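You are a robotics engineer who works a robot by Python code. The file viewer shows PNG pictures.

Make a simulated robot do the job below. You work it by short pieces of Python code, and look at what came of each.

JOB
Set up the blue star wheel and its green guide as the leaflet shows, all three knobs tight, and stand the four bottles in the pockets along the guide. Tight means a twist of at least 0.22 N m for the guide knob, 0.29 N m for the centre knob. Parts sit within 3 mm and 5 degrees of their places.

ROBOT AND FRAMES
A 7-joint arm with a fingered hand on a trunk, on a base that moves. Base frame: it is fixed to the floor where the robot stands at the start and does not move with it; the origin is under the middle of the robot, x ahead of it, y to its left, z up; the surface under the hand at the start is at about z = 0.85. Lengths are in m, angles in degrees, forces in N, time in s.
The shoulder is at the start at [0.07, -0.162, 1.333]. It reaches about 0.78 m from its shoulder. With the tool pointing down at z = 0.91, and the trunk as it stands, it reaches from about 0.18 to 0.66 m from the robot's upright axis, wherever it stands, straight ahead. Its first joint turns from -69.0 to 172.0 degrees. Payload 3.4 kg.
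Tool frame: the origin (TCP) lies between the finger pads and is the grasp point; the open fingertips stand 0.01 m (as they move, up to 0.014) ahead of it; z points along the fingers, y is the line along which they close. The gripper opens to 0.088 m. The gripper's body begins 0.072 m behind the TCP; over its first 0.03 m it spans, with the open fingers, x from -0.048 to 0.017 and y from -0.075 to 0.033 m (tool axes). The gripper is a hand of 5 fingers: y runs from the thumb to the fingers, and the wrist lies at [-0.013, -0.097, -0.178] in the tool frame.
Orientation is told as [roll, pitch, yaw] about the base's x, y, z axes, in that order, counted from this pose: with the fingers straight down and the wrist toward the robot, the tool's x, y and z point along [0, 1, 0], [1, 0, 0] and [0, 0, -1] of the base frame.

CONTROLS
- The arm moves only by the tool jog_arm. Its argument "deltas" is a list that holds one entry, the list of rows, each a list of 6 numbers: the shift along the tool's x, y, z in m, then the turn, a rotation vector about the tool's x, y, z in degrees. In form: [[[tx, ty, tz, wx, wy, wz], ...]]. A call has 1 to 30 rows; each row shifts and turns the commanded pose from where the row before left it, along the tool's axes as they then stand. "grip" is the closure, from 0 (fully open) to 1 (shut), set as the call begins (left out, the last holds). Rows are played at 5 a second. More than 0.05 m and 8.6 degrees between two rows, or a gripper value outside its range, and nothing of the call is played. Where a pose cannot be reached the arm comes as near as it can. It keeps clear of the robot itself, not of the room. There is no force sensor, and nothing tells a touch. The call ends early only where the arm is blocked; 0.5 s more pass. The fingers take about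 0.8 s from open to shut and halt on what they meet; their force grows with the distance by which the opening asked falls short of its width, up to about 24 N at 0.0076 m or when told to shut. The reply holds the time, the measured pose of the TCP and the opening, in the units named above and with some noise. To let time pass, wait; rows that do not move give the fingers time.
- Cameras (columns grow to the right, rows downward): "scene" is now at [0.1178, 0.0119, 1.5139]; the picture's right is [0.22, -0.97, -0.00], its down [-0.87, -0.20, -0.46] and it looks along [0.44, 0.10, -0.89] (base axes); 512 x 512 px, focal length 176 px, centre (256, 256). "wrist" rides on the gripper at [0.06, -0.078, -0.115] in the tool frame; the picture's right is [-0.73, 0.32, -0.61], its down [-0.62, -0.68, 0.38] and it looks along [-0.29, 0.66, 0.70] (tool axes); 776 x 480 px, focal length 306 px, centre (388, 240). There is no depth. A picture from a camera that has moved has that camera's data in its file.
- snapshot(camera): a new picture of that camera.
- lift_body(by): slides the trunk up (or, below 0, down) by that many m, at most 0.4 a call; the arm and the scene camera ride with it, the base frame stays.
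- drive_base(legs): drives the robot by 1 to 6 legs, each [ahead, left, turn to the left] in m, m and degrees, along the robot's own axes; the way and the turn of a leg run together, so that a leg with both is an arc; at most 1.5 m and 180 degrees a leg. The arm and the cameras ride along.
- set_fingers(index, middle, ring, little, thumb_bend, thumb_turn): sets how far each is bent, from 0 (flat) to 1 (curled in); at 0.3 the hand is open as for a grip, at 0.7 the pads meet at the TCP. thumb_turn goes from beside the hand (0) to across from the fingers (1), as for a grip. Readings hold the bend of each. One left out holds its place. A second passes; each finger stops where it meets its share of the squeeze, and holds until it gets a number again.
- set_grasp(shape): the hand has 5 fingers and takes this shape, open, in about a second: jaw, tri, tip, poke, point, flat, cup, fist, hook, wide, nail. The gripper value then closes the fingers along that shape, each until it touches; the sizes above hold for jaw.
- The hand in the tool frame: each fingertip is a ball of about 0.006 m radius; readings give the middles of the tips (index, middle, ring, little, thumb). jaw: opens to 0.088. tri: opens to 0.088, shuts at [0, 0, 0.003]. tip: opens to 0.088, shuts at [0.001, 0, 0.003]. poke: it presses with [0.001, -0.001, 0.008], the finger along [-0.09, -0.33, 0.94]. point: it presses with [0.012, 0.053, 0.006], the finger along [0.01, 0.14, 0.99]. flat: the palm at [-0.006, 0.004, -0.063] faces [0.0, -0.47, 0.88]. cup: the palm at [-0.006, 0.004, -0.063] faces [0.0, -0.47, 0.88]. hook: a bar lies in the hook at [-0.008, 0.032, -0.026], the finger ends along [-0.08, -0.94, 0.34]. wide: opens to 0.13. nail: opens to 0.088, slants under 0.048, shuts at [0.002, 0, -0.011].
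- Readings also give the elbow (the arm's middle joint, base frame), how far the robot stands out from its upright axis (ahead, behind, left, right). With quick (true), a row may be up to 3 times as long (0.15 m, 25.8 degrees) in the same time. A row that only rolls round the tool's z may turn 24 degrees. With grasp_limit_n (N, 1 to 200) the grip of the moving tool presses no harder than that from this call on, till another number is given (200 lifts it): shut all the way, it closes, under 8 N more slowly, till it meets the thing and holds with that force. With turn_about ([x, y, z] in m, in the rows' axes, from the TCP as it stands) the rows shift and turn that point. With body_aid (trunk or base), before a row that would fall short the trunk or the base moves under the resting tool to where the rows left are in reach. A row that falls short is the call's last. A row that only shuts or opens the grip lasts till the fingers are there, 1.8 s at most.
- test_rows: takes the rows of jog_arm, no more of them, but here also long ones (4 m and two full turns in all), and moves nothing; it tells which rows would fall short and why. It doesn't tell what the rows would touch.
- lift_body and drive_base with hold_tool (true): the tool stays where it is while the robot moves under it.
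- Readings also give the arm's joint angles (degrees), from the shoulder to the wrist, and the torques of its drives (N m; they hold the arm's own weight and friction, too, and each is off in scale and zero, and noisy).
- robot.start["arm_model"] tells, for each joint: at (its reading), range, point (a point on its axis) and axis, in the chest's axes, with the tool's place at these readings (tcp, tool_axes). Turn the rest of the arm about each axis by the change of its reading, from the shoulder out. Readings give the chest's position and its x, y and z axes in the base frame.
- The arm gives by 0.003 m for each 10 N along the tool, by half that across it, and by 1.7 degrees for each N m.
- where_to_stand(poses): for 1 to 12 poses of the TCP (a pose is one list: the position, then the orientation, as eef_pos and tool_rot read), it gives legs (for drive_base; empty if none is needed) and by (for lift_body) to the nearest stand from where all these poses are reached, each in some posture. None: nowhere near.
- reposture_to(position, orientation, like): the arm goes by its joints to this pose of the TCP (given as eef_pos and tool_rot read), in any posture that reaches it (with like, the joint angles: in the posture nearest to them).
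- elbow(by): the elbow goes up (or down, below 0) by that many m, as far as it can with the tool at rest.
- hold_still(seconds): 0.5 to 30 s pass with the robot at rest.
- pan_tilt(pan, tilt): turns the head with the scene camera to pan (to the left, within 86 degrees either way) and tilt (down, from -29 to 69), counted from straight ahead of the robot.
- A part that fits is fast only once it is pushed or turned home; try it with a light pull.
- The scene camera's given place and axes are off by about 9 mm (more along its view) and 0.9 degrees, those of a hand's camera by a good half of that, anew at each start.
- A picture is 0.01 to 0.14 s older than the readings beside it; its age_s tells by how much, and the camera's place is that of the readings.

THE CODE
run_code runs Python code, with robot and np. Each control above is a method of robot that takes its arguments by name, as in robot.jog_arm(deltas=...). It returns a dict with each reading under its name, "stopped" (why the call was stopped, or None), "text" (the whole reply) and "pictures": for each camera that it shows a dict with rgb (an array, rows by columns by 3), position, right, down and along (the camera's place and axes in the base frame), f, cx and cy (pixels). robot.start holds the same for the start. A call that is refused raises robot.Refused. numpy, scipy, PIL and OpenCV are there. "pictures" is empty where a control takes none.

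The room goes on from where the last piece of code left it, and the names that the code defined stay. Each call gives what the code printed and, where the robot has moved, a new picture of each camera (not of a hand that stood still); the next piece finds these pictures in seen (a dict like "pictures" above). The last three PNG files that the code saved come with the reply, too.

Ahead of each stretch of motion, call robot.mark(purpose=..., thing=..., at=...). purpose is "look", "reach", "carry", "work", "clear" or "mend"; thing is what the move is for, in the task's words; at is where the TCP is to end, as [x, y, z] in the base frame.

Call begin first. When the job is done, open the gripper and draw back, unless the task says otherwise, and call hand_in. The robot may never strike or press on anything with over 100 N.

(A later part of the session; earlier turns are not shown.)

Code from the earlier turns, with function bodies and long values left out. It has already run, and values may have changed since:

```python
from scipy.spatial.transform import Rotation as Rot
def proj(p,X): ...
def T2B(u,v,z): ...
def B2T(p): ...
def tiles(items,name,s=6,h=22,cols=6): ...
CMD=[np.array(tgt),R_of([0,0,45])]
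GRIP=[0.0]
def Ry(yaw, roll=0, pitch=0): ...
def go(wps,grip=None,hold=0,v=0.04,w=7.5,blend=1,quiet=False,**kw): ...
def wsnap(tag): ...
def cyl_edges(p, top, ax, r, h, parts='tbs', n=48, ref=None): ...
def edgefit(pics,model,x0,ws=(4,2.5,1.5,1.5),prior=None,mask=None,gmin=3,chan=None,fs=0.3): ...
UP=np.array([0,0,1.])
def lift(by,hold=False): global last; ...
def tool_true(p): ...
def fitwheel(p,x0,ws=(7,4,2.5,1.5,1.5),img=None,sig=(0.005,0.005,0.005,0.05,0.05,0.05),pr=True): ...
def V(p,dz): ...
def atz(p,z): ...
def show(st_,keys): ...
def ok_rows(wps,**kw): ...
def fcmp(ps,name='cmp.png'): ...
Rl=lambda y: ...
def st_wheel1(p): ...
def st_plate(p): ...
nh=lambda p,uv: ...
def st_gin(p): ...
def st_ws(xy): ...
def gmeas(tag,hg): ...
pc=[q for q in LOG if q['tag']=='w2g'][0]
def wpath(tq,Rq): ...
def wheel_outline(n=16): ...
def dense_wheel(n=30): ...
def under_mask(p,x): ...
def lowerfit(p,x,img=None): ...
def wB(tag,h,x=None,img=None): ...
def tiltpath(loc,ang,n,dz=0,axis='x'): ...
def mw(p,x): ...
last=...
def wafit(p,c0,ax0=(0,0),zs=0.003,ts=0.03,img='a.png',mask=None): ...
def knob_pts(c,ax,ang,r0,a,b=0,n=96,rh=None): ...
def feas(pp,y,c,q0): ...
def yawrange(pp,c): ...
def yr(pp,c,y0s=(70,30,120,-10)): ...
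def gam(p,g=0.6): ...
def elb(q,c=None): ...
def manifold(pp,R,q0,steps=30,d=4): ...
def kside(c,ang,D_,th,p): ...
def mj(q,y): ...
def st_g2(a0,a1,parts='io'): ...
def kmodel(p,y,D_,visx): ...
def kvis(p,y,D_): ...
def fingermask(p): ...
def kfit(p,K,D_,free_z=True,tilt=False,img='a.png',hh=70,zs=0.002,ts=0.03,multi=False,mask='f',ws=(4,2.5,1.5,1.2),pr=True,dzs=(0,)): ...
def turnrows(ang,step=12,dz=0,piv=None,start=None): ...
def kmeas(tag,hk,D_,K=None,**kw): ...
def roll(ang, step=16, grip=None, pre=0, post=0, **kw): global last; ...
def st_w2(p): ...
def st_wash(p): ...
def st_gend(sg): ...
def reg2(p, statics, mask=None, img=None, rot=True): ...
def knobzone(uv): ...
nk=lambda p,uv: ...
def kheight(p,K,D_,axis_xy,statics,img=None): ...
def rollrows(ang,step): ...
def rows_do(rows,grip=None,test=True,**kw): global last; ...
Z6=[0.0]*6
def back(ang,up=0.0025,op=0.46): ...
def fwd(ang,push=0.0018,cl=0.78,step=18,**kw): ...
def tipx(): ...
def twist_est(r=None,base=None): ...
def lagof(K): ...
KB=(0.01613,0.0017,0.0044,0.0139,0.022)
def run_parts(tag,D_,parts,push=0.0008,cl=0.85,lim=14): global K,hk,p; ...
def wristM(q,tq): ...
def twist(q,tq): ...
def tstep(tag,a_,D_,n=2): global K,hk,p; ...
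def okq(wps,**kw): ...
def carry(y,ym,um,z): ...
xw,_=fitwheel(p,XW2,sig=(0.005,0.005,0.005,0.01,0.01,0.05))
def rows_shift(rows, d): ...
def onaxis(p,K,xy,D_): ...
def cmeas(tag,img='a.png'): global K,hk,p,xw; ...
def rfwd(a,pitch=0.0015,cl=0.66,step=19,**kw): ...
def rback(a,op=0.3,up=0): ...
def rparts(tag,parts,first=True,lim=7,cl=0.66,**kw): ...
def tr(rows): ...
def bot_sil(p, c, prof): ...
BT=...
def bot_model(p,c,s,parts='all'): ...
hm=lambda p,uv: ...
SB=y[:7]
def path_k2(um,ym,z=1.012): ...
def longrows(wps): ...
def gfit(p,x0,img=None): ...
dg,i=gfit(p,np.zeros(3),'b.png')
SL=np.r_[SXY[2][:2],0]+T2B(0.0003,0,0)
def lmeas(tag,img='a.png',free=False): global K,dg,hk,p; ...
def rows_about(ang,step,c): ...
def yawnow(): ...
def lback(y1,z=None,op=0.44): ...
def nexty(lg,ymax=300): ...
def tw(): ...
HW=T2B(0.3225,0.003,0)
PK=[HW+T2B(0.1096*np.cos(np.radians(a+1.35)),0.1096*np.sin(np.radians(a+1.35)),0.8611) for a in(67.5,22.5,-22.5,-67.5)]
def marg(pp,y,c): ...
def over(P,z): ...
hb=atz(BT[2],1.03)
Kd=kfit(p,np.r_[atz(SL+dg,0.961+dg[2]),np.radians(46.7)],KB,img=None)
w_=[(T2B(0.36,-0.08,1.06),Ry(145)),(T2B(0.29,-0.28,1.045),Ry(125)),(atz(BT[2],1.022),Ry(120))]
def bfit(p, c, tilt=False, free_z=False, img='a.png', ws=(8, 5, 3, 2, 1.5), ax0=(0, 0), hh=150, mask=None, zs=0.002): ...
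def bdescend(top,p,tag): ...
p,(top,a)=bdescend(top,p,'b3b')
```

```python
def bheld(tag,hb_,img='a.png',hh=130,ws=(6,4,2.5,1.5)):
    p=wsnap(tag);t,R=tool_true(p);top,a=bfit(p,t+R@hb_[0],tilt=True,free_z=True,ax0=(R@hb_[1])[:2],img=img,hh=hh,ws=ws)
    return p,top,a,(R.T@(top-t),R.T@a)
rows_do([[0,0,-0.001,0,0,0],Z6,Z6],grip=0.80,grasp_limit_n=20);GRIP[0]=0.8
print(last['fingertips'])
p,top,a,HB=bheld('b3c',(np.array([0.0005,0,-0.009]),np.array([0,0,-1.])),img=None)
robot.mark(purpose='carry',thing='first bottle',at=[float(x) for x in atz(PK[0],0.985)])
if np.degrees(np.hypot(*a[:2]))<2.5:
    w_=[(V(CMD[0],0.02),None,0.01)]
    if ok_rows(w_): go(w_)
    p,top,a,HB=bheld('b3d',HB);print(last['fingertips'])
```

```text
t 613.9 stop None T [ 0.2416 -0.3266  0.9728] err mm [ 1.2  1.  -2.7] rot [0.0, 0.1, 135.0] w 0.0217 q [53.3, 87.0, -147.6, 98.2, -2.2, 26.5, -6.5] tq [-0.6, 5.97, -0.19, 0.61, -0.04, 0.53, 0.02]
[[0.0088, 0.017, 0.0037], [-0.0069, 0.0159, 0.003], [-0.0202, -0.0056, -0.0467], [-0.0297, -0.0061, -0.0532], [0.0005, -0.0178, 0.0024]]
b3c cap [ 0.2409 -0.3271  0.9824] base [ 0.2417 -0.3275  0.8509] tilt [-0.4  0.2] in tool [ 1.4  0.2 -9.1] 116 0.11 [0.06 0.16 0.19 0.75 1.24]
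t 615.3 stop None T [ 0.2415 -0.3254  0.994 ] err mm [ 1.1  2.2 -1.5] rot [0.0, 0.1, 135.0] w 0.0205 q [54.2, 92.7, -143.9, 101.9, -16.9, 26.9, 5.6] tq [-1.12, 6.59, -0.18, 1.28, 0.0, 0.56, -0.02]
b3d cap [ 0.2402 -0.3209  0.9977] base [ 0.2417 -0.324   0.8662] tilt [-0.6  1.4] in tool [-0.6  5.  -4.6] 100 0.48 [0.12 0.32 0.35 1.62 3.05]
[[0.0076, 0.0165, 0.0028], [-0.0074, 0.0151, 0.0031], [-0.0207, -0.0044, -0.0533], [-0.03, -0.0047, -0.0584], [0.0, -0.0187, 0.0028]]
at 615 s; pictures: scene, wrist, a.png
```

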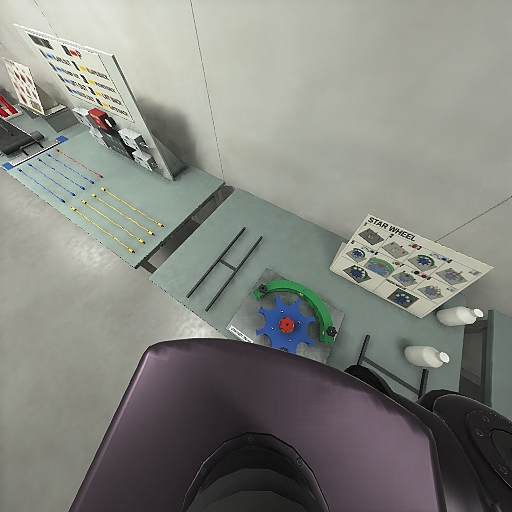

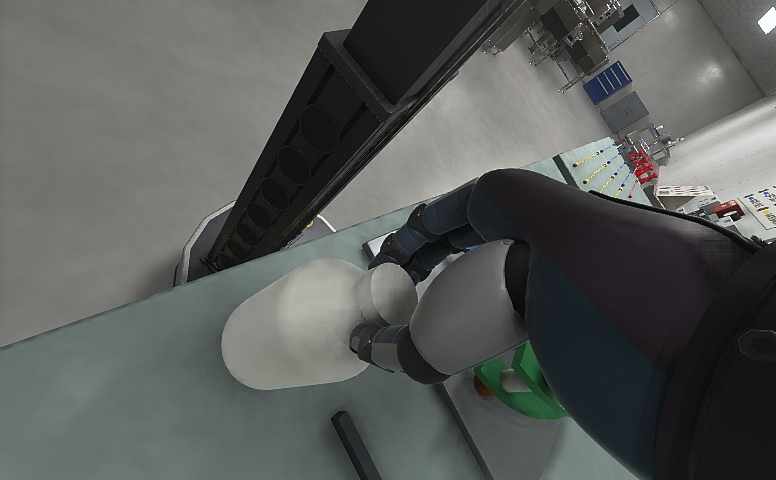

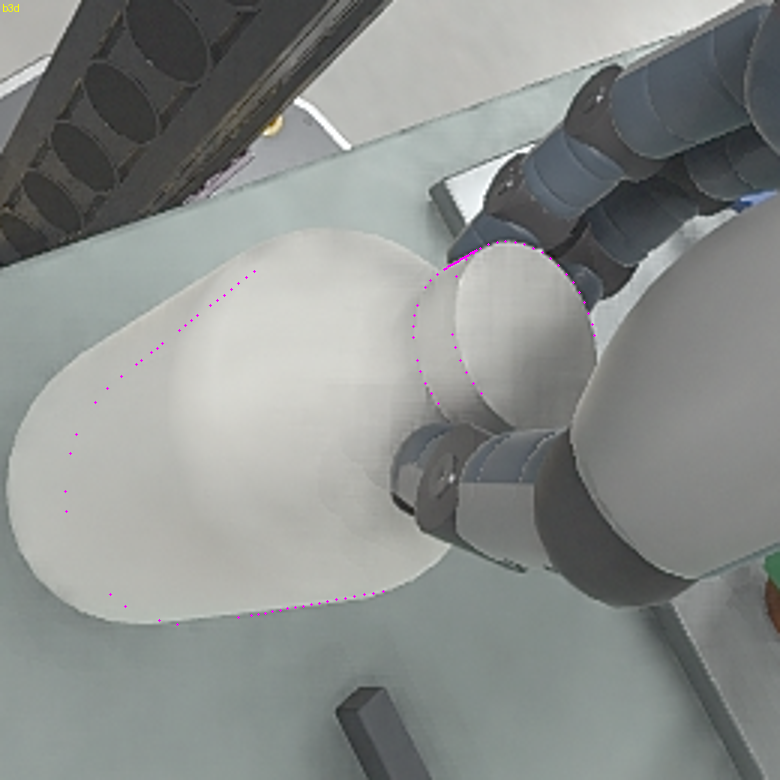

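```python
def bmodel(p,y):
    top=y[:3];a=np.r_[y[3:5],1];a/=np.linalg.norm(a);rb,z1,z2,rn,z3,rc,z4=SB
    L=[cyl_edges(p,top,a,rc,z4-z3,'tbs',n=48),cyl_edges(p,top-a*(z4-z1+0.003),a,rb,z1-0.011,'s',n=60),cyl_edges(p,top-a*(z4-0.05),a,rb,0.047,'b',n=40)]
    return np.vstack([l[0] for l in L]),np.vstack([l[1] for l in L])
def bms(p,hb_,span=(0,-4,4,-8,8),img='a.png',hh=130,mask=None):
    t,R=tool_true(p);bst=None;mask=mask or fingermask(p);a0=R@hb_[1];a0=a0[:2]/a0[2]
    for dx in span:
        for dy in span:
            x0=np.r_[t+R@hb_[0],a0+np.radians([dx,dy])]
            y,i=edgefit(p,bmodel,x0,ws=(6,4,2.5,1.5),gmin=1.2,mask=mask,prior=lambda y:(y-x0)/np.array([0.003,0.003,0.002,0.1,0.1]))
            E,N,ok=i['dat'][0];e=np.abs(((proj(p,bmodel(p,y)[0])-E)*N).sum(1))[ok];sc_=(e<0.35).sum()
            if bst is None or sc_>bst[0]:bst=(sc_,y,i)
    sc_,y,i=bst;top=y[:3];a=np.r_[y[3:5],1];a/=np.linalg.norm(a)
    print(p['tag'],'cap',B2T(top).round(4),'base',B2T(top-a*SB[6]).round(4),'tilt',np.degrees(B2T(a)[:2]).round(1),'in tool',(R.T@(top-t)*1e3).round(1),np.degrees(R.T@a)[:2].round(1),sc_,i['n'],i['med'])
    if img: tiles([(gam(p),proj(p,(top-a*0.04)[None])[0],[proj(p,bmodel(p,y)[0])[i['dat'][0][2]]],p['tag'])],img,h=hh,s=3)
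    return top,a,(R.T@(top-t),R.T@a)
top,a,HB=bms(p,(np.array([0.001,0,-0.009]),np.array([0,0,-1.])))
```

```text
b3d cap [ 0.2407 -0.325   1.0023] base [ 0.2339 -0.3357  0.8714] tilt [2.9 4.7] in tool [ 1.   1.2 -9.2] [-4.9  2.5] 100 118 0.1
at 615 s; pictures: a.png
```

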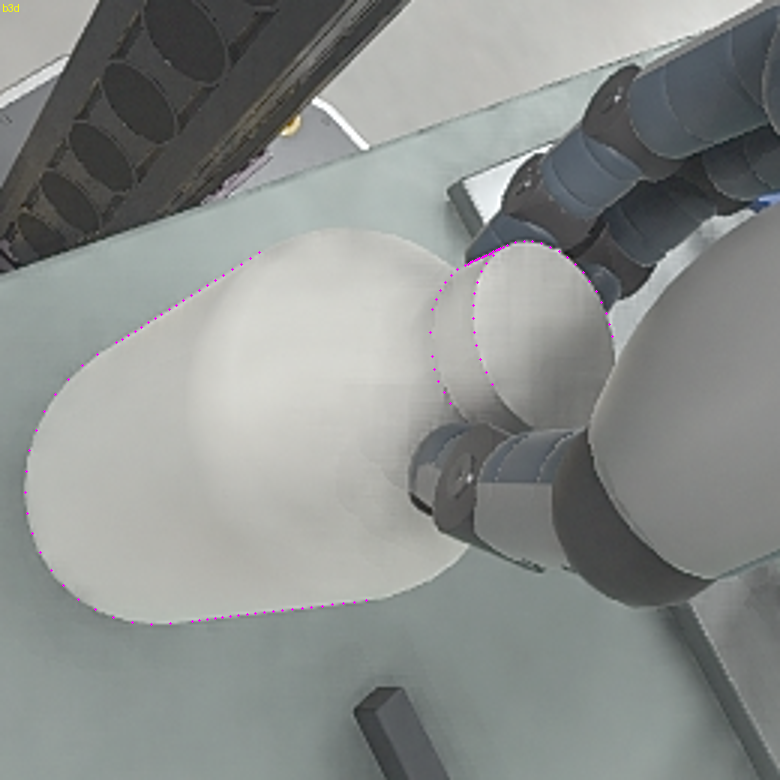

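```python
def bpose(Pb,yaw,hb_):
    R=Ry(yaw);a=R@hb_[1];ax=np.cross(a,UP);R=Rot.from_rotvec(ax/max(np.linalg.norm(ax),1e-9)*np.arcsin(np.linalg.norm(ax))).as_matrix()@R
    return (np.array(Pb)+UP*SB[6]-R@hb_[0],R)
w_=[bpose(atz(CMD[0],0.96),120,HB),bpose(T2B(0.27,-0.28,0.992),124,HB),bpose(T2B(0.345,-0.10,0.992),138,HB),bpose(atz(PK[0],0.990),150,HB),bpose(atz(PK[0],0.976),150,HB)]
if ok_rows(w_) and ok_rows(w_+[bpose(atz(PK[0],0.861),150,HB)]): go(w_,v=0.035)
p=wsnap('b3e');top,a,HB=bms(p,HB,span=(0,-4,4));print(last['fingertips'])
```

```text
t 619.6 stop None T [0.3654 0.1075 1.0957] err mm [ 1.7  1.1 -2.6] rot [-5.2, -2.5, 165.2] w 0.0191 q [47.9, 36.8, -77.7, 115.8, -94.3, 66.3, 116.7] tq [8.31, 0.94, 4.16, 3.05, 0.34, -0.19, 0.1]
b3e cap [0.3645 0.1062 1.1042] base [0.3668 0.1137 0.9729] tilt [-1.  -3.3] in tool [ 1.6  0.9 -8.5] [-1.8  1.7] 93 119 0.12
[[0.0073, 0.0164, 0.004], [-0.0074, 0.0151, 0.0031], [-0.0225, -0.0044, -0.0551], [-0.0307, -0.0046, -0.06], [0.0, -0.0187, 0.0028]]
at 620 s; pictures: scene, wrist, a.png
```

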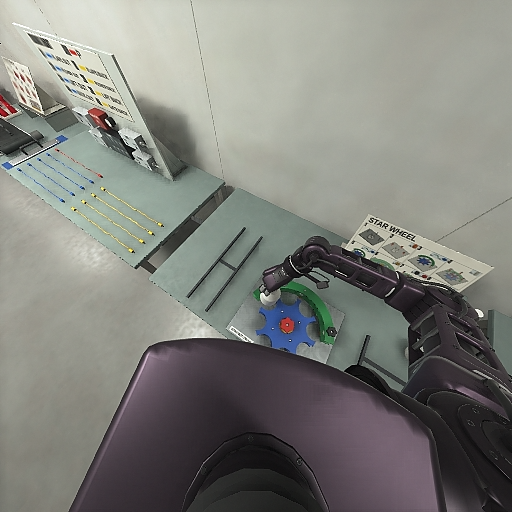

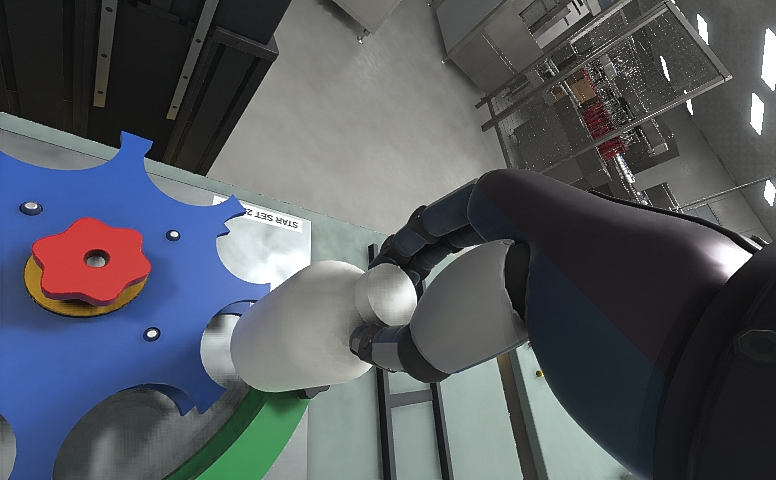

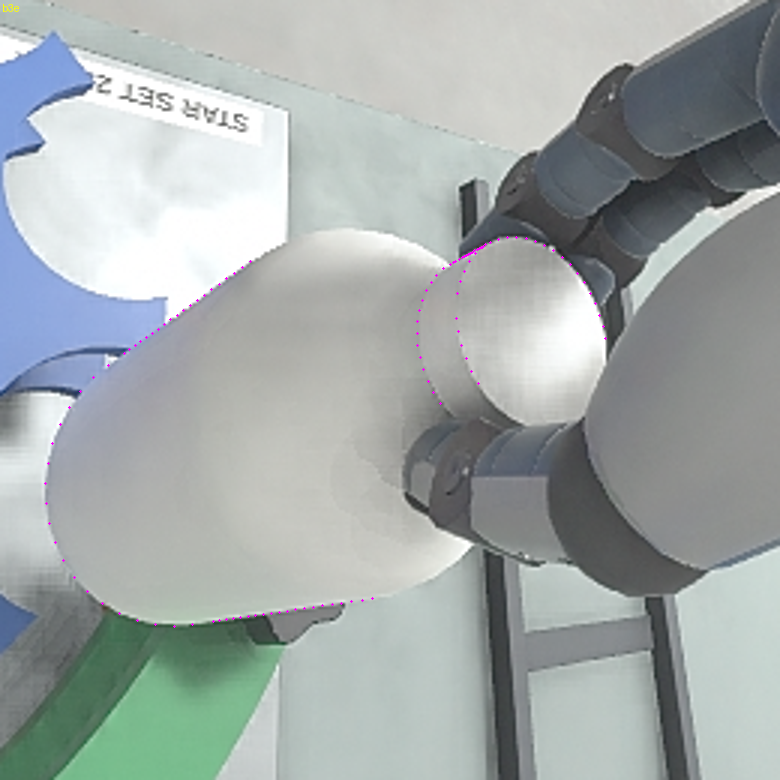

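```python
def pocket(p,k,pr=True):
    global xw
    x0=np.r_[atz(HW,0.9372),0,0,np.radians(1.35)]
    xw,n=fitwheel(p,x0,sig=(0.005,0.005,0.005,0.003,0.003,0.03),pr=pr)
    an=np.radians((67.5,22.5,-22.5,-67.5)[k])+xw[5]
    # middle of the free room between pocket (r 0.0347) and guide (r 0.1456)
    return xw[:3]+T2B(0.1100*np.cos(an),0.1100*np.sin(an),0)
def bstate(tag,k,span=(0,-3,3),img='a.png'):
    global p,top,a,HB,pc
    p=wsnap(tag);top,a,HB=bms(p,HB,span=span,img=img);pc=pocket(p,k);b=top-a*SB[6]
    print('   base - pocket mm',(B2T(b-pc)*1e3).round(1),'cap - pocket',(B2T(top-pc)*1e3).round(1)[:2],'tips',tipx())
bstate('b3f',0)
```

```text
b3f cap [0.3645 0.1062 1.1042] base [0.3668 0.1137 0.973 ] tilt [-1.  -3.3] in tool [ 1.6  0.8 -8.5] [-1.8  1.7] 96 119 0.11
wheel [0.3235 0.0035 0.9378] [0.15 0.26 1.7 ] 108 89 0.11 sd [0.06 0.04 0.17] [0.13 0.13 0.03]
   base - pocket mm [ 4.3  7.4 35.1] cap - pocket [ 2.  -0.2] tips [[7.3, 16.4], [-7.4, 15.1], [0.0, -18.7]]
at 620 s; pictures: a.png
```

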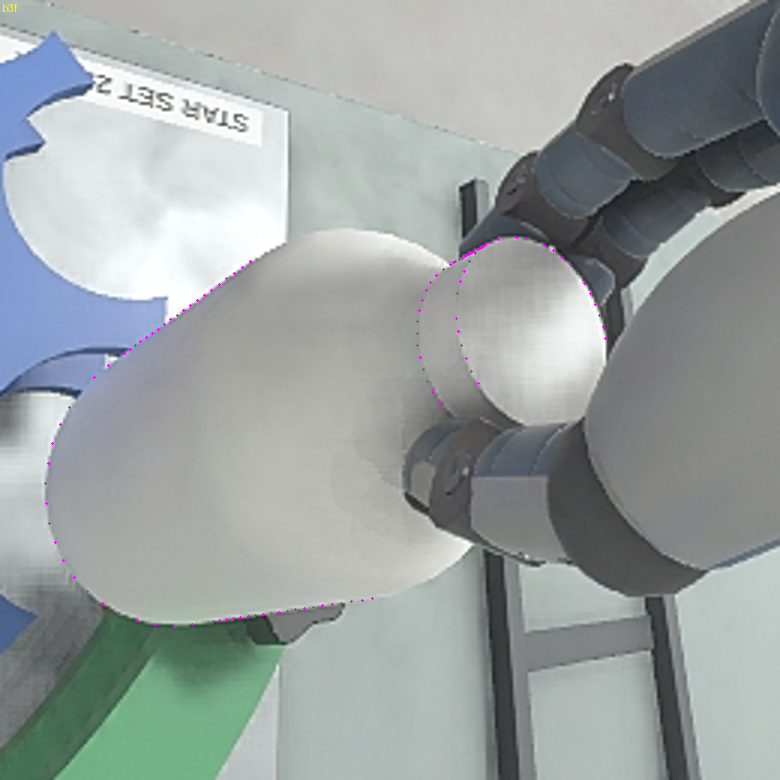

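```python
def btarget(h,gain=1.0):
    t,R=tool_true(p);ax=np.cross(a,UP)*gain;D=Rot.from_rotvec(ax).as_matrix()
    a2=D@a;cap=pc+UP*h+a2*SB[6];t2=cap-D@(top-t)
    return (CMD[0]+t2-t,D@CMD[1])
tg=btarget(0.027);w_=[(tg[0],tg[1],0.005)]
if ok_rows(w_,w=1.5): go(w_,w=1.5)
bstate('b3g',0)
```

```text
t 621.5 stop None T [0.3629 0.1076 1.0885] err mm [ 1.5  1.6 -1.8] rot [-1.9, -1.6, 165.4] w 0.0207 q [48.1, 34.9, -78.9, 113.6, -94.0, 68.1, 118.0] tq [7.58, 1.56, 3.97, 3.43, 0.3, -0.25, 0.04]
b3g cap [0.3619 0.1066 1.097 ] base [0.3611 0.1035 0.9655] tilt [0.4 1.3] in tool [ 1.4  1.1 -8.9] [-3.3  2. ] 99 119 0.11
wheel [0.3235 0.0033 0.9385] [0.04 0.11 1.41] 107 83 0.19 sd [0.06 0.04 0.17] [0.13 0.12 0.03]
   base - pocket mm [-2.  -2.4 27. ] cap - pocket [-1.2  0.7] tips [[6.6, 16.1], [-7.4, 15.1], [0.0, -18.5]]
at 622 s; pictures: scene, wrist, a.png
```

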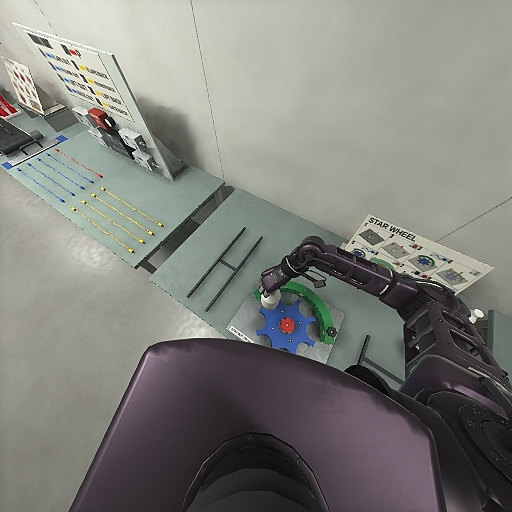

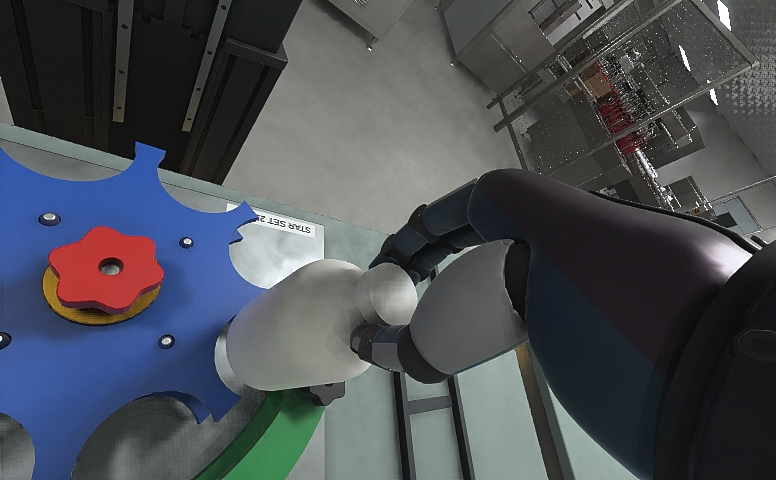

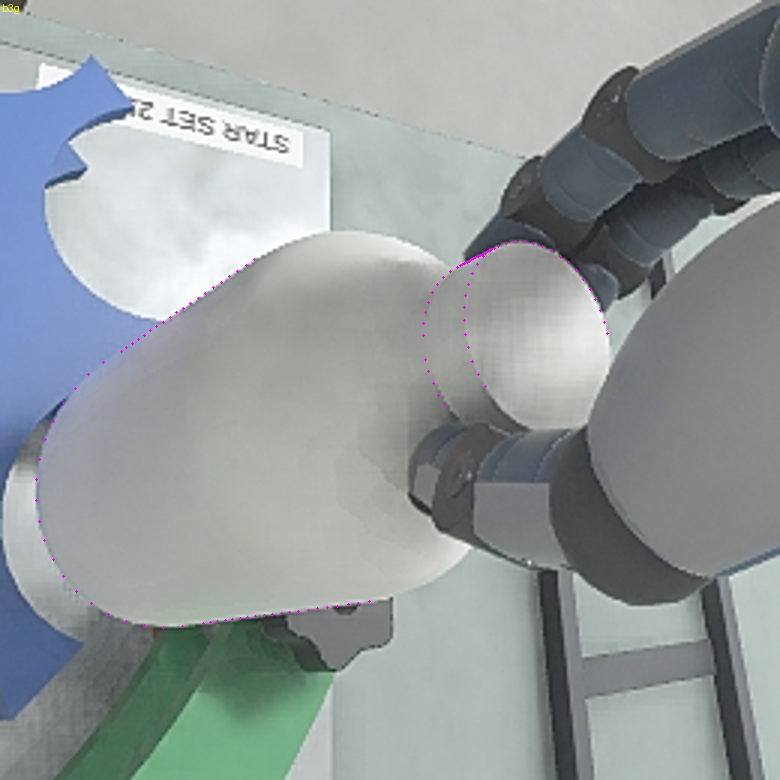

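```python
tg=btarget(0.004,gain=0.7);w_=[(tg[0],tg[1],0.008)]
if ok_rows(w_,w=1.5): go(w_,w=1.5)
bstate('b3h',0)
```

```text
t 623.0 stop None T [0.3637 0.1078 1.0655] err mm [ 0.8  1.4 -1.9] rot [-2.6, -2.0, 165.3] w 0.0207 q [45.9, 34.6, -79.6, 110.5, -95.3, 66.0, 114.3] tq [7.48, 1.49, 3.91, 3.34, 0.31, -0.26, 0.0]
b3h cap [0.3624 0.1066 1.0742] base [0.3616 0.1051 0.9427] tilt [0.3 0.6] in tool [ 1.4  1.1 -8.9] [-3.3  2.1] 89 118 0.16
wheel [0.3228 0.003  0.9382] [0.12 0.14 1.33] 104 84 0.15 sd [0.06 0.04 0.15] [0.12 0.11 0.03]
   base - pocket mm [-0.9 -0.4  4.6] cap - pocket [-0.1  1.1] tips [[6.6, 16.1], [-7.4, 15.1], [0.0, -18.5]]
at 623 s; pictures: scene, wrist, a.png
```

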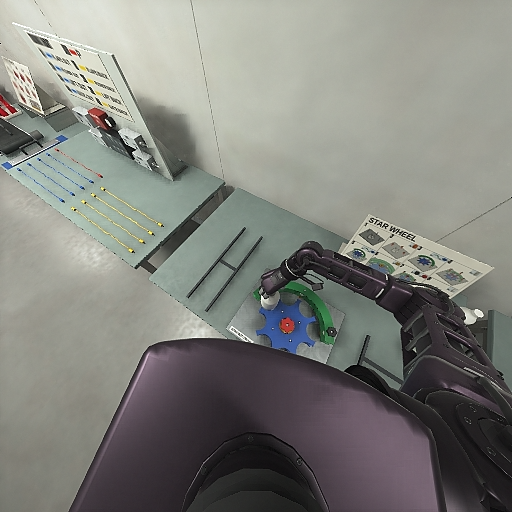

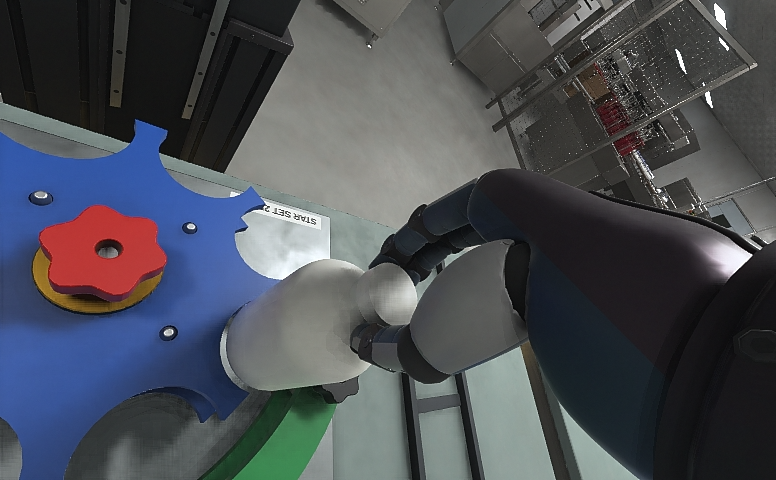

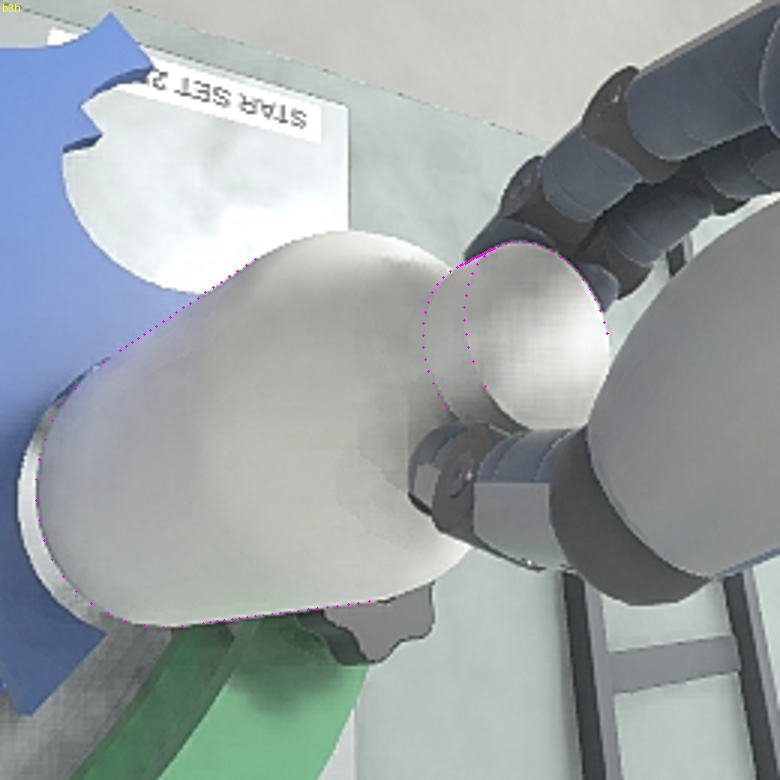

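```python
tg=btarget(-0.037,gain=0.6);mid=(atz(tg[0],CMD[0][2]-0.004),tg[1],0.005);w_=[mid,(tg[0],tg[1],0.008)]
if ok_rows(w_,w=1.5): go(w_,w=1.5)
bstate('b3i',0,span=(0,))
```

```text
t 625.1 stop None T [0.3635 0.1081 1.0223] err mm [ 0.   2.1 -3.5] rot [-3.0, -1.9, 165.3] w 0.0186 q [42.2, 32.9, -81.1, 103.6, -97.1, 62.8, 108.2] tq [7.92, 1.43, 3.85, 3.73, 0.32, -0.09, 0.06]
b3i cap [0.3621 0.1066 1.0302] base [0.3637 0.1073 0.8987] tilt [-0.7 -0.3] in tool [ 2.4  0.8 -8.2] [-2.5  2.4] 79 112 0.2
wheel [0.3226 0.0043 0.9374] [0.03 0.12 1.32] 102 78 0.2 sd [0.07 0.04 0.14] [0.1  0.09 0.03]
   base - pocket mm [  1.3   0.4 -38.7] cap - pocket [-0.2 -0.2] tips [[6.5, 15.9], [-7.8, 12.9], [0.4, -17.0]]
at 625 s; pictures: scene, wrist, a.png
```

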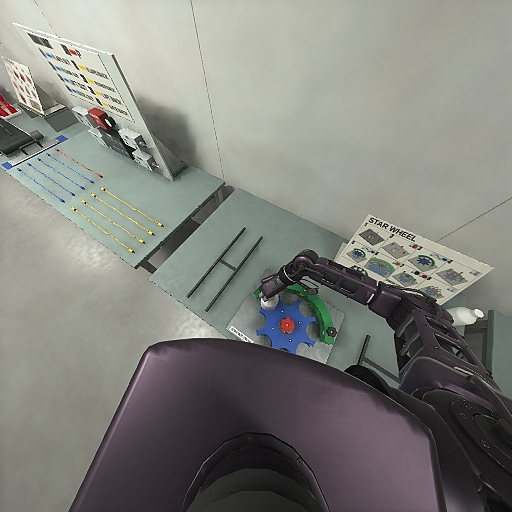

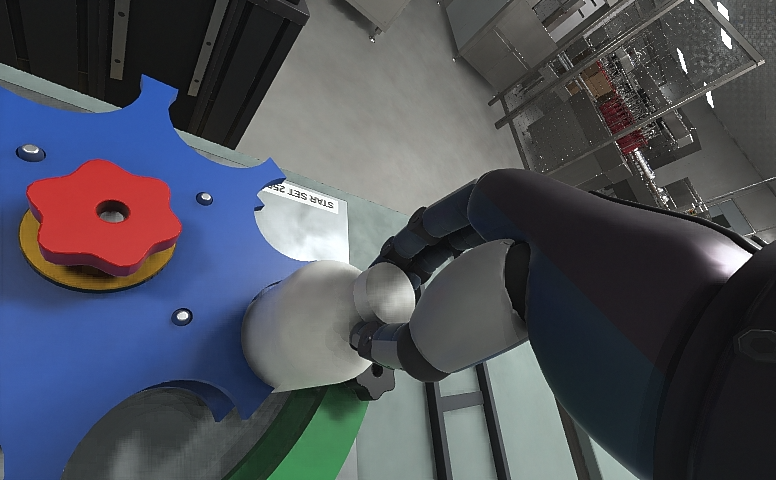

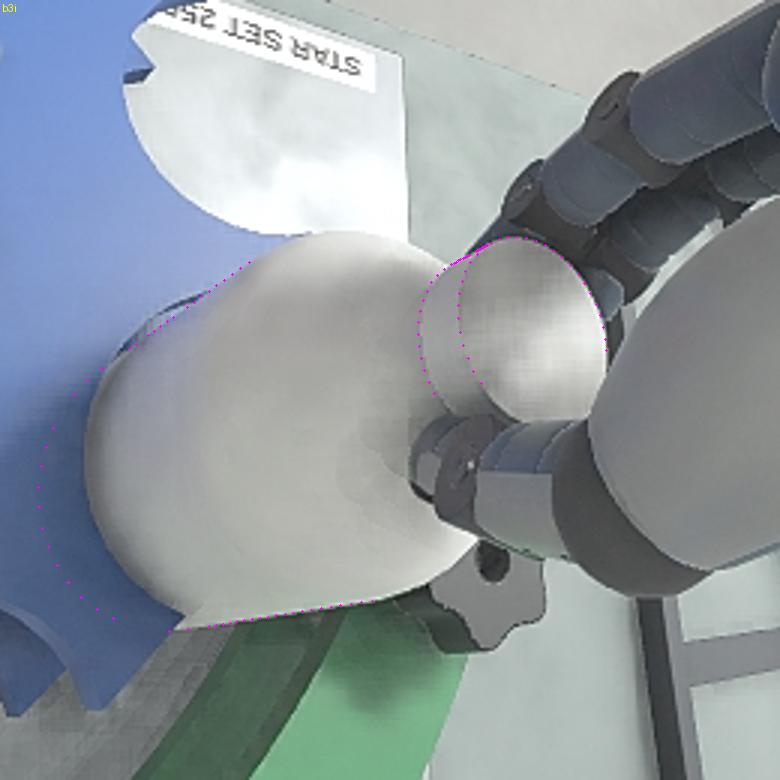

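```python
w_=[(V(CMD[0],-0.028),None,0.008),(V(CMD[0],-0.0375),None,0.005)]
if ok_rows(w_): go(w_)
bstate('b3j',0,span=(0,))
```

```text
t 627.0 stop None T [0.3641 0.1078 0.9859] err mm [ 0.7  1.8 -2.4] rot [-3.0, -1.8, 165.3] w 0.0187 q [39.3, 30.9, -81.9, 96.5, -97.4, 60.3, 102.2] tq [7.34, 1.21, 3.68, 3.38, 0.31, -0.05, 0.05]
b3j cap [0.3621 0.108  0.9923] base [0.3639 0.111  0.8609] tilt [-0.8 -1.3] in tool [ 1.1  2.4 -6. ] [-1.5  1.9] 58 100 0.24
wheel [0.3232 0.0042 0.9383] [0.08 0.1  1.3 ] 99 71 0.21 sd [0.08 0.06 0.13] [0.09 0.09 0.04]
   base - pocket mm [  1.    4.3 -77.4] cap - pocket [-0.9  1.3] tips [[6.4, 14.8], [-7.8, 12.9], [0.9, -16.3]]
at 627 s; pictures: scene, wrist, a.png
```

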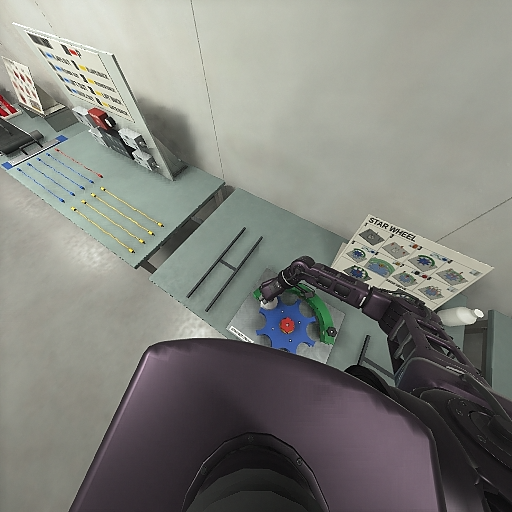

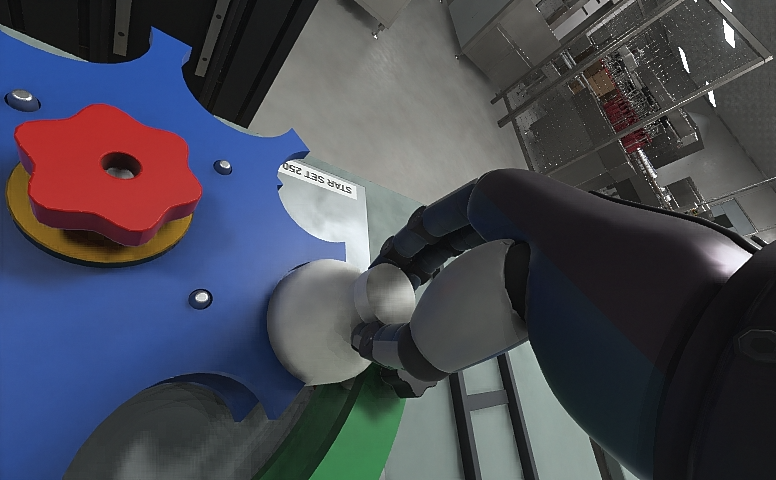

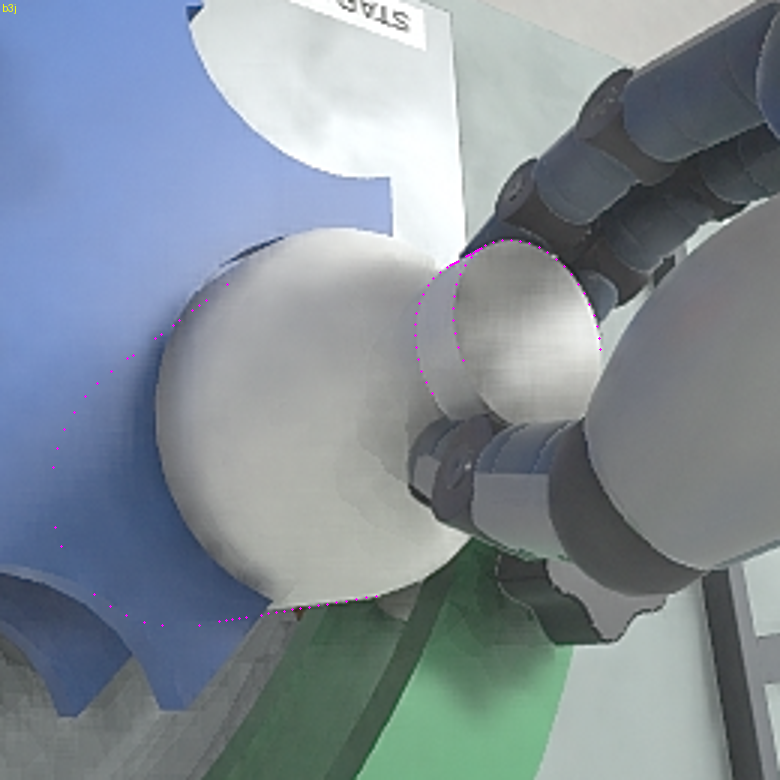

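```python
rows_do(rows_shift([Z6],[0,0,-0.001]))
robot.mark(purpose='clear',thing='first bottle',at=[float(x) for x in V(CMD[0],0.03)])
rows_do([Z6,Z6]+rows_shift([Z6],[0,0,0.006])+rows_shift([Z6,Z6],[0,0,0.024]),grip=0.42);GRIP[0]=0.42
def standing(p,c,mask=None,img='a.png',hh=110):
    def m(p,y):
        L=[cyl_edges(p,y,UP,SB[5],SB[6]-SB[4],'tbs',n=64)]
        return L[0]
    y,i=edgefit(p,m,c,ws=(6,4,2.5,1.5),gmin=1.2,mask=mask or fingermask(p),prior=lambda y:(y-c)/0.004)
    if img: tiles([(gam(p),proj(p,y[None])[0],[proj(p,m(p,y)[0])[i['dat'][0][2]]],p['tag'])],img,h=hh,s=3)
    return y,i
p=wsnap('b3k');pc=pocket(p,0);y,i=standing(p,pc+UP*(SB[6]-0.0761));print('cap - pocket',(B2T(y-pc)*1e3).round(1),'(standing: 55.4)',i['n'],i['med'])
for yb in(180,195,210):
  for um in(0.36,0.42):
    w_=[(atz(CMD[0],1.035)+T2B(0,-0.02,0),Ry(150)),(T2B(um,-0.15,1.04),Ry(150)),(T2B(um-0.03,-0.42,1.04),Ry(yb-20)),(atz(BT[3],1.022),Ry(yb))]
    print(yb,um,okq(w_+[(atz(BT[3],0.975),None),(atz(BT[3],1.06),None),(T2B(um-0.03,-0.42,1.10),Ry(yb-20)),(T2B(um+0.02,-0.15,1.11),Ry(150)),(atz(PK[1],1.09),Ry(150)),(atz(PK[1],0.985),None)]))
```

```text
t 627.7 stop None T [0.3637 0.1072 0.985 ] err mm [ 0.3  1.2 -2.3] rot [-3.0, -1.8, 165.3] w 0.0194 q [39.2, 31.0, -82.0, 96.6, -97.5, 60.2, 102.3] tq [6.71, 1.54, 3.23, 2.92, 0.3, 0.01, -0.02]
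t 629.9 stop None T [0.3638 0.1073 1.015 ] err mm [ 0.3  1.3 -2.3] rot [-3.0, -1.8, 165.3] w 0.0519 q [42.4, 32.8, -82.3, 102.5, -96.8, 61.6, 107.1] tq [7.82, 1.14, 3.98, 3.04, 0.45, -0.04, 0.0]
wheel [0.323  0.0036 0.9384] [0.   0.11 1.28] 104 80 0.22 sd [0.06 0.04 0.12] [0.1  0.09 0.03]
cap - pocket [-0.4 -0.3 54.7] (standing: 55.4) 134 0.11
180 0.36 (True, 'every row is in reach\nfingertips at the last pose, as now bent (base frame): [[0.364, 0.157, 0.979], [0.368, 0')
180 0.42 (True, 'every row is in reach\nfingertips at the last pose, as now bent (base frame): [[0.364, 0.157, 0.978], [0.368, 0')
195 0.36 (True, 'every row is in reach\nfingertips at the last pose, as now bent (base frame): [[0.364, 0.157, 0.979], [0.368, 0')
195 0.42 (True, 'every row is in reach\nfingertips at the last pose, as now bent (base frame): [[0.364, 0.157, 0.978], [0.368, 0')
210 0.36 (True, 'every row is in reach\nfingertips at the last pose, as now bent (base frame): [[0.364, 0.157, 0.979], [0.368, 0')
210 0.42 (True, 'every row is in reach\nfingertips at the last pose, as now bent (base frame): [[0.364, 0.157, 0.978], [0.368, 0')
at 630 s; pictures: scene, wrist, a.png
```

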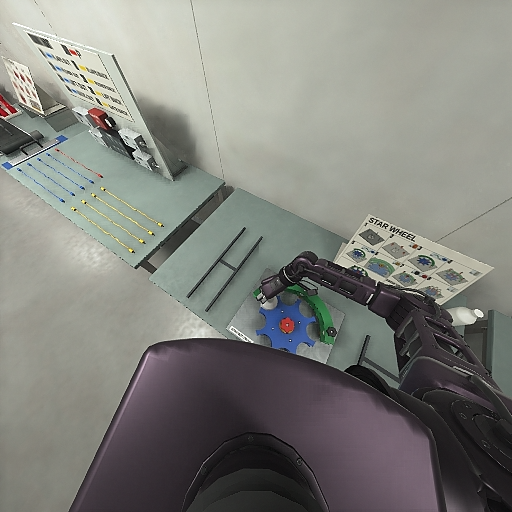

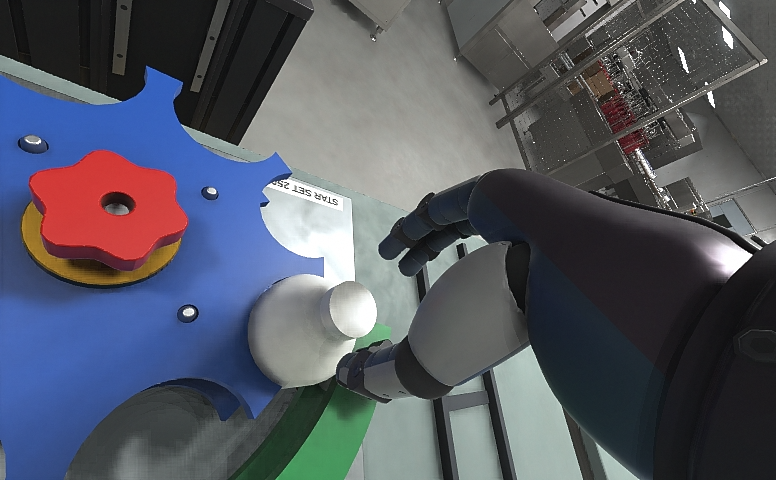

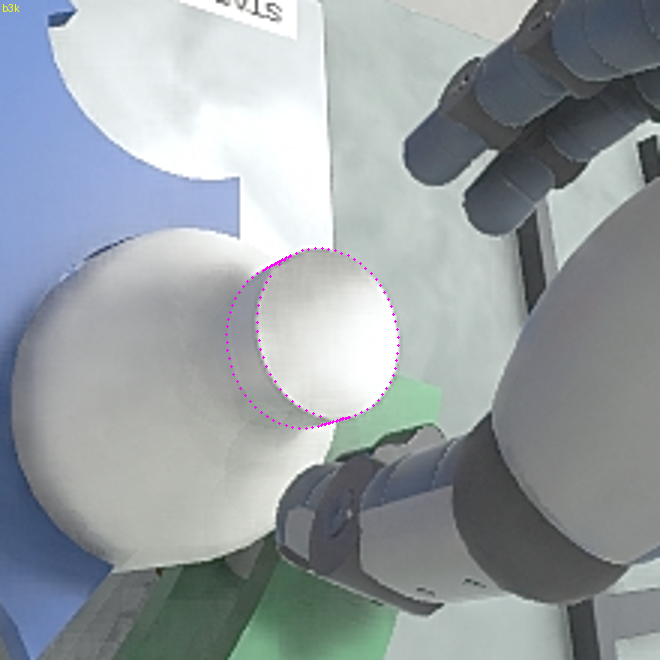

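```python
robot.mark(purpose='reach',thing='second bottle',at=[float(x) for x in atz(BT[3],0.974)])
w_=[(atz(CMD[0],1.035)+T2B(0,-0.02,0),Ry(150)),(T2B(0.36,-0.15,1.04),Ry(150)),(T2B(0.32,-0.42,1.04),Ry(163)),(atz(BT[3],1.022),Ry(182))]
if ok_rows(w_):
    go(w_)
    p=wsnap('b4a');top,a=bfit(p,V(BT[3],SB[6]),free_z=True,hh=130,img='b.png')
    if np.linalg.norm(top-V(BT[3],SB[6]))<0.008: p,(top,a)=bdescend(top,p,'b4b');print(last['fingertips'])
```

```text
t 634.3 stop None T [ 0.2518 -0.5615  1.0196] err mm [ 1.3  2.3 -2.4] rot [0.0, 0.1, -162.9] w 0.052 q [9.0, 89.8, -102.6, 65.8, -45.7, 46.7, -33.7] tq [-0.59, 12.73, -0.44, -1.58, -0.3, 0.39, 0.05]
b4a cap [ 0.2504 -0.5621  0.9817] base [ 0.2504 -0.5621  0.8502] tilt [0. 0.] in tool [ 0.8  1.3 37.5] 156 0.11 [0.08 0.04 0.15]
[ 0.2492 -0.5642  0.9767]
t 636.4 stop None T [ 0.2495 -0.5636  0.973 ] err mm [ 0.3  0.6 -3.7] rot [0.0, 0.1, -162.9] w 0.052 q [10.9, 80.0, -109.1, 53.9, -37.6, 46.8, -38.6] tq [-0.45, 12.97, -0.84, -1.74, -0.28, 0.37, 0.06]
b4b cap [ 0.2504 -0.5623  0.9814] base [ 0.2504 -0.5623  0.8499] tilt [0. 0.] in tool [-0.5  0.  -8.2] 122 0.18 [0.07 0.03 0.11]
[[0.0081, 0.0313, 0.0036], [-0.0063, 0.0315, 0.0029], [-0.0209, -0.0053, -0.047], [-0.0302, -0.0069, -0.0517], [-0.0008, -0.032, 0.0024]]
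at 636 s; pictures: scene, wrist, b.png, a.png
```

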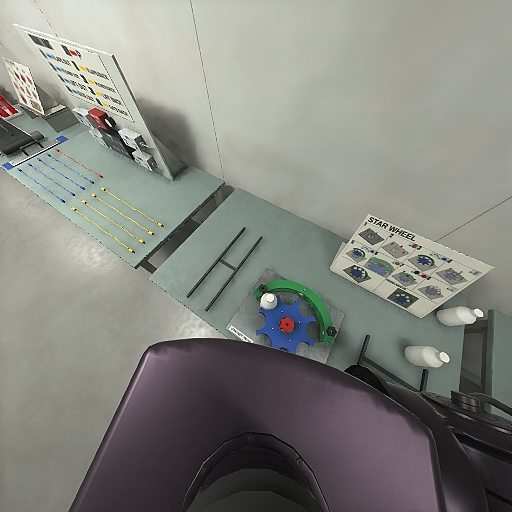

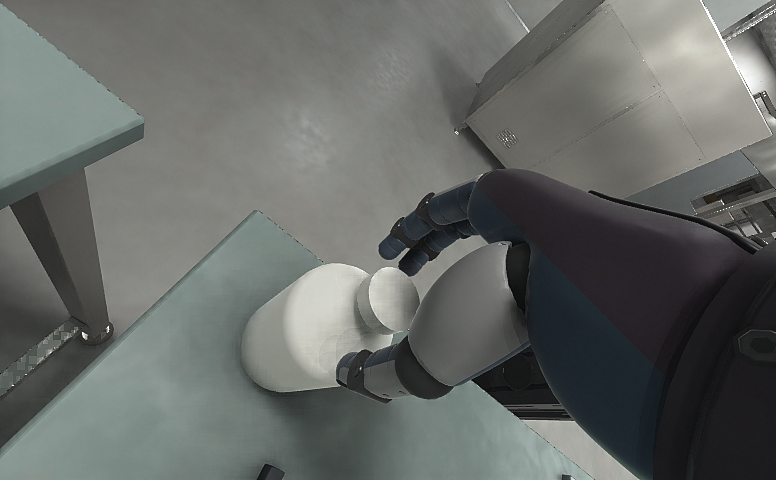

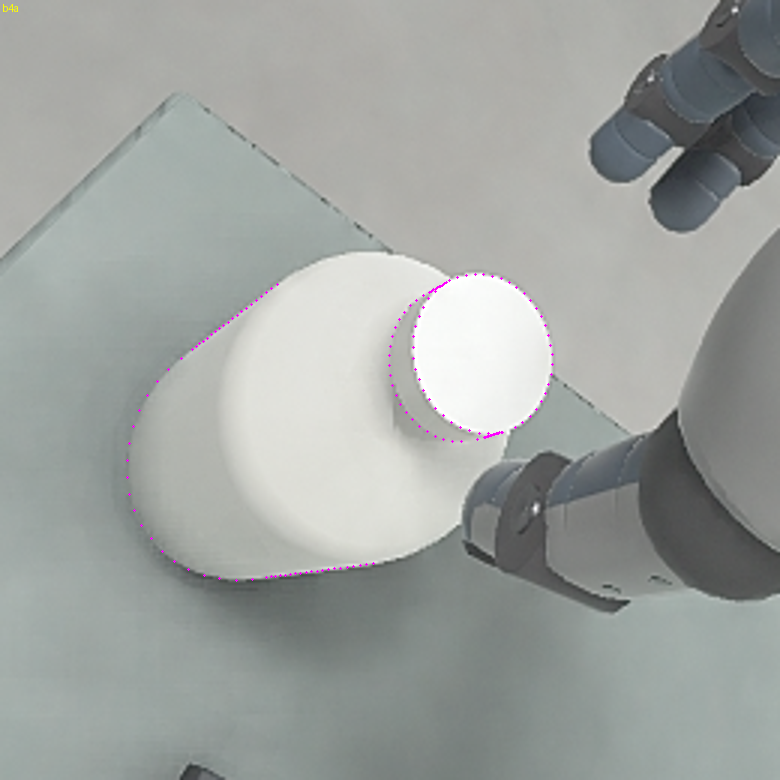

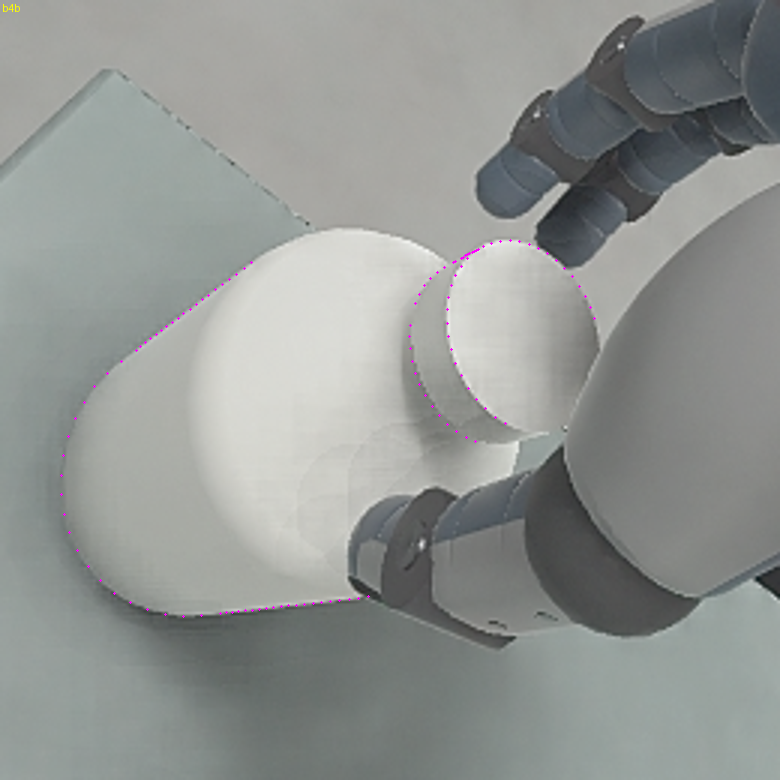

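```python
def bpick(tag,name,k,dx=0.0,dz=0.0):
    global p,top,a,HB
    rows_do([[dx,0,dz,0,0,0],Z6,Z6],grip=0.80,grasp_limit_n=15);GRIP[0]=0.8;print(last['fingertips'])
    robot.mark(purpose='carry',thing=name,at=[float(x) for x in atz(PK[k],0.985)])
    w_=[(V(CMD[0],0.03),None,0.012)]
    if ok_rows(w_): go(w_)
    p=wsnap(tag);top,a,HB=bms(p,(np.array([0.001,0,-0.0085]),np.array([0,0,-1.])));print(last['fingertips'])
bpick('b4c','second bottle',1,dx=-0.0006,dz=0.0005)
```

```text
t 638.3 stop None T [ 0.2494 -0.5636  0.973 ] err mm [ 0.2  0.1 -3.2] rot [0.0, 0.1, -162.9] w 0.021 q [10.9, 80.0, -109.1, 53.9, -37.6, 46.9, -38.5] tq [-0.7, 12.44, -0.82, -1.84, -0.24, 0.35, 0.03]
[[0.0081, 0.0163, 0.0029], [-0.0087, 0.0158, 0.0026], [-0.0216, -0.0057, -0.0527], [-0.0295, -0.0065, -0.0577], [-0.0003, -0.018, 0.0016]]
t 639.5 stop None T [ 0.2506 -0.5621  1.0039] err mm [ 1.4  1.5 -2.3] rot [0.0, 0.1, -162.9] w 0.0215 q [13.5, 86.8, -108.5, 62.5, -43.3, 46.4, -35.0] tq [-0.75, 12.41, -0.61, -2.23, -0.15, 0.53, -0.02]
b4c cap [ 0.2496 -0.5615  1.0121] base [ 0.253  -0.563   0.8807] tilt [-1.5  0.6] in tool [-0.   1.5 -8. ] [-0.8  1.4] 98 117 0.1
[[0.0081, 0.0163, 0.0029], [-0.0066, 0.0159, 0.0036], [-0.0204, -0.004, -0.055], [-0.0312, -0.0051, -0.059], [-0.0003, -0.018, 0.0016]]
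at 640 s; pictures: scene, wrist, a.png
```

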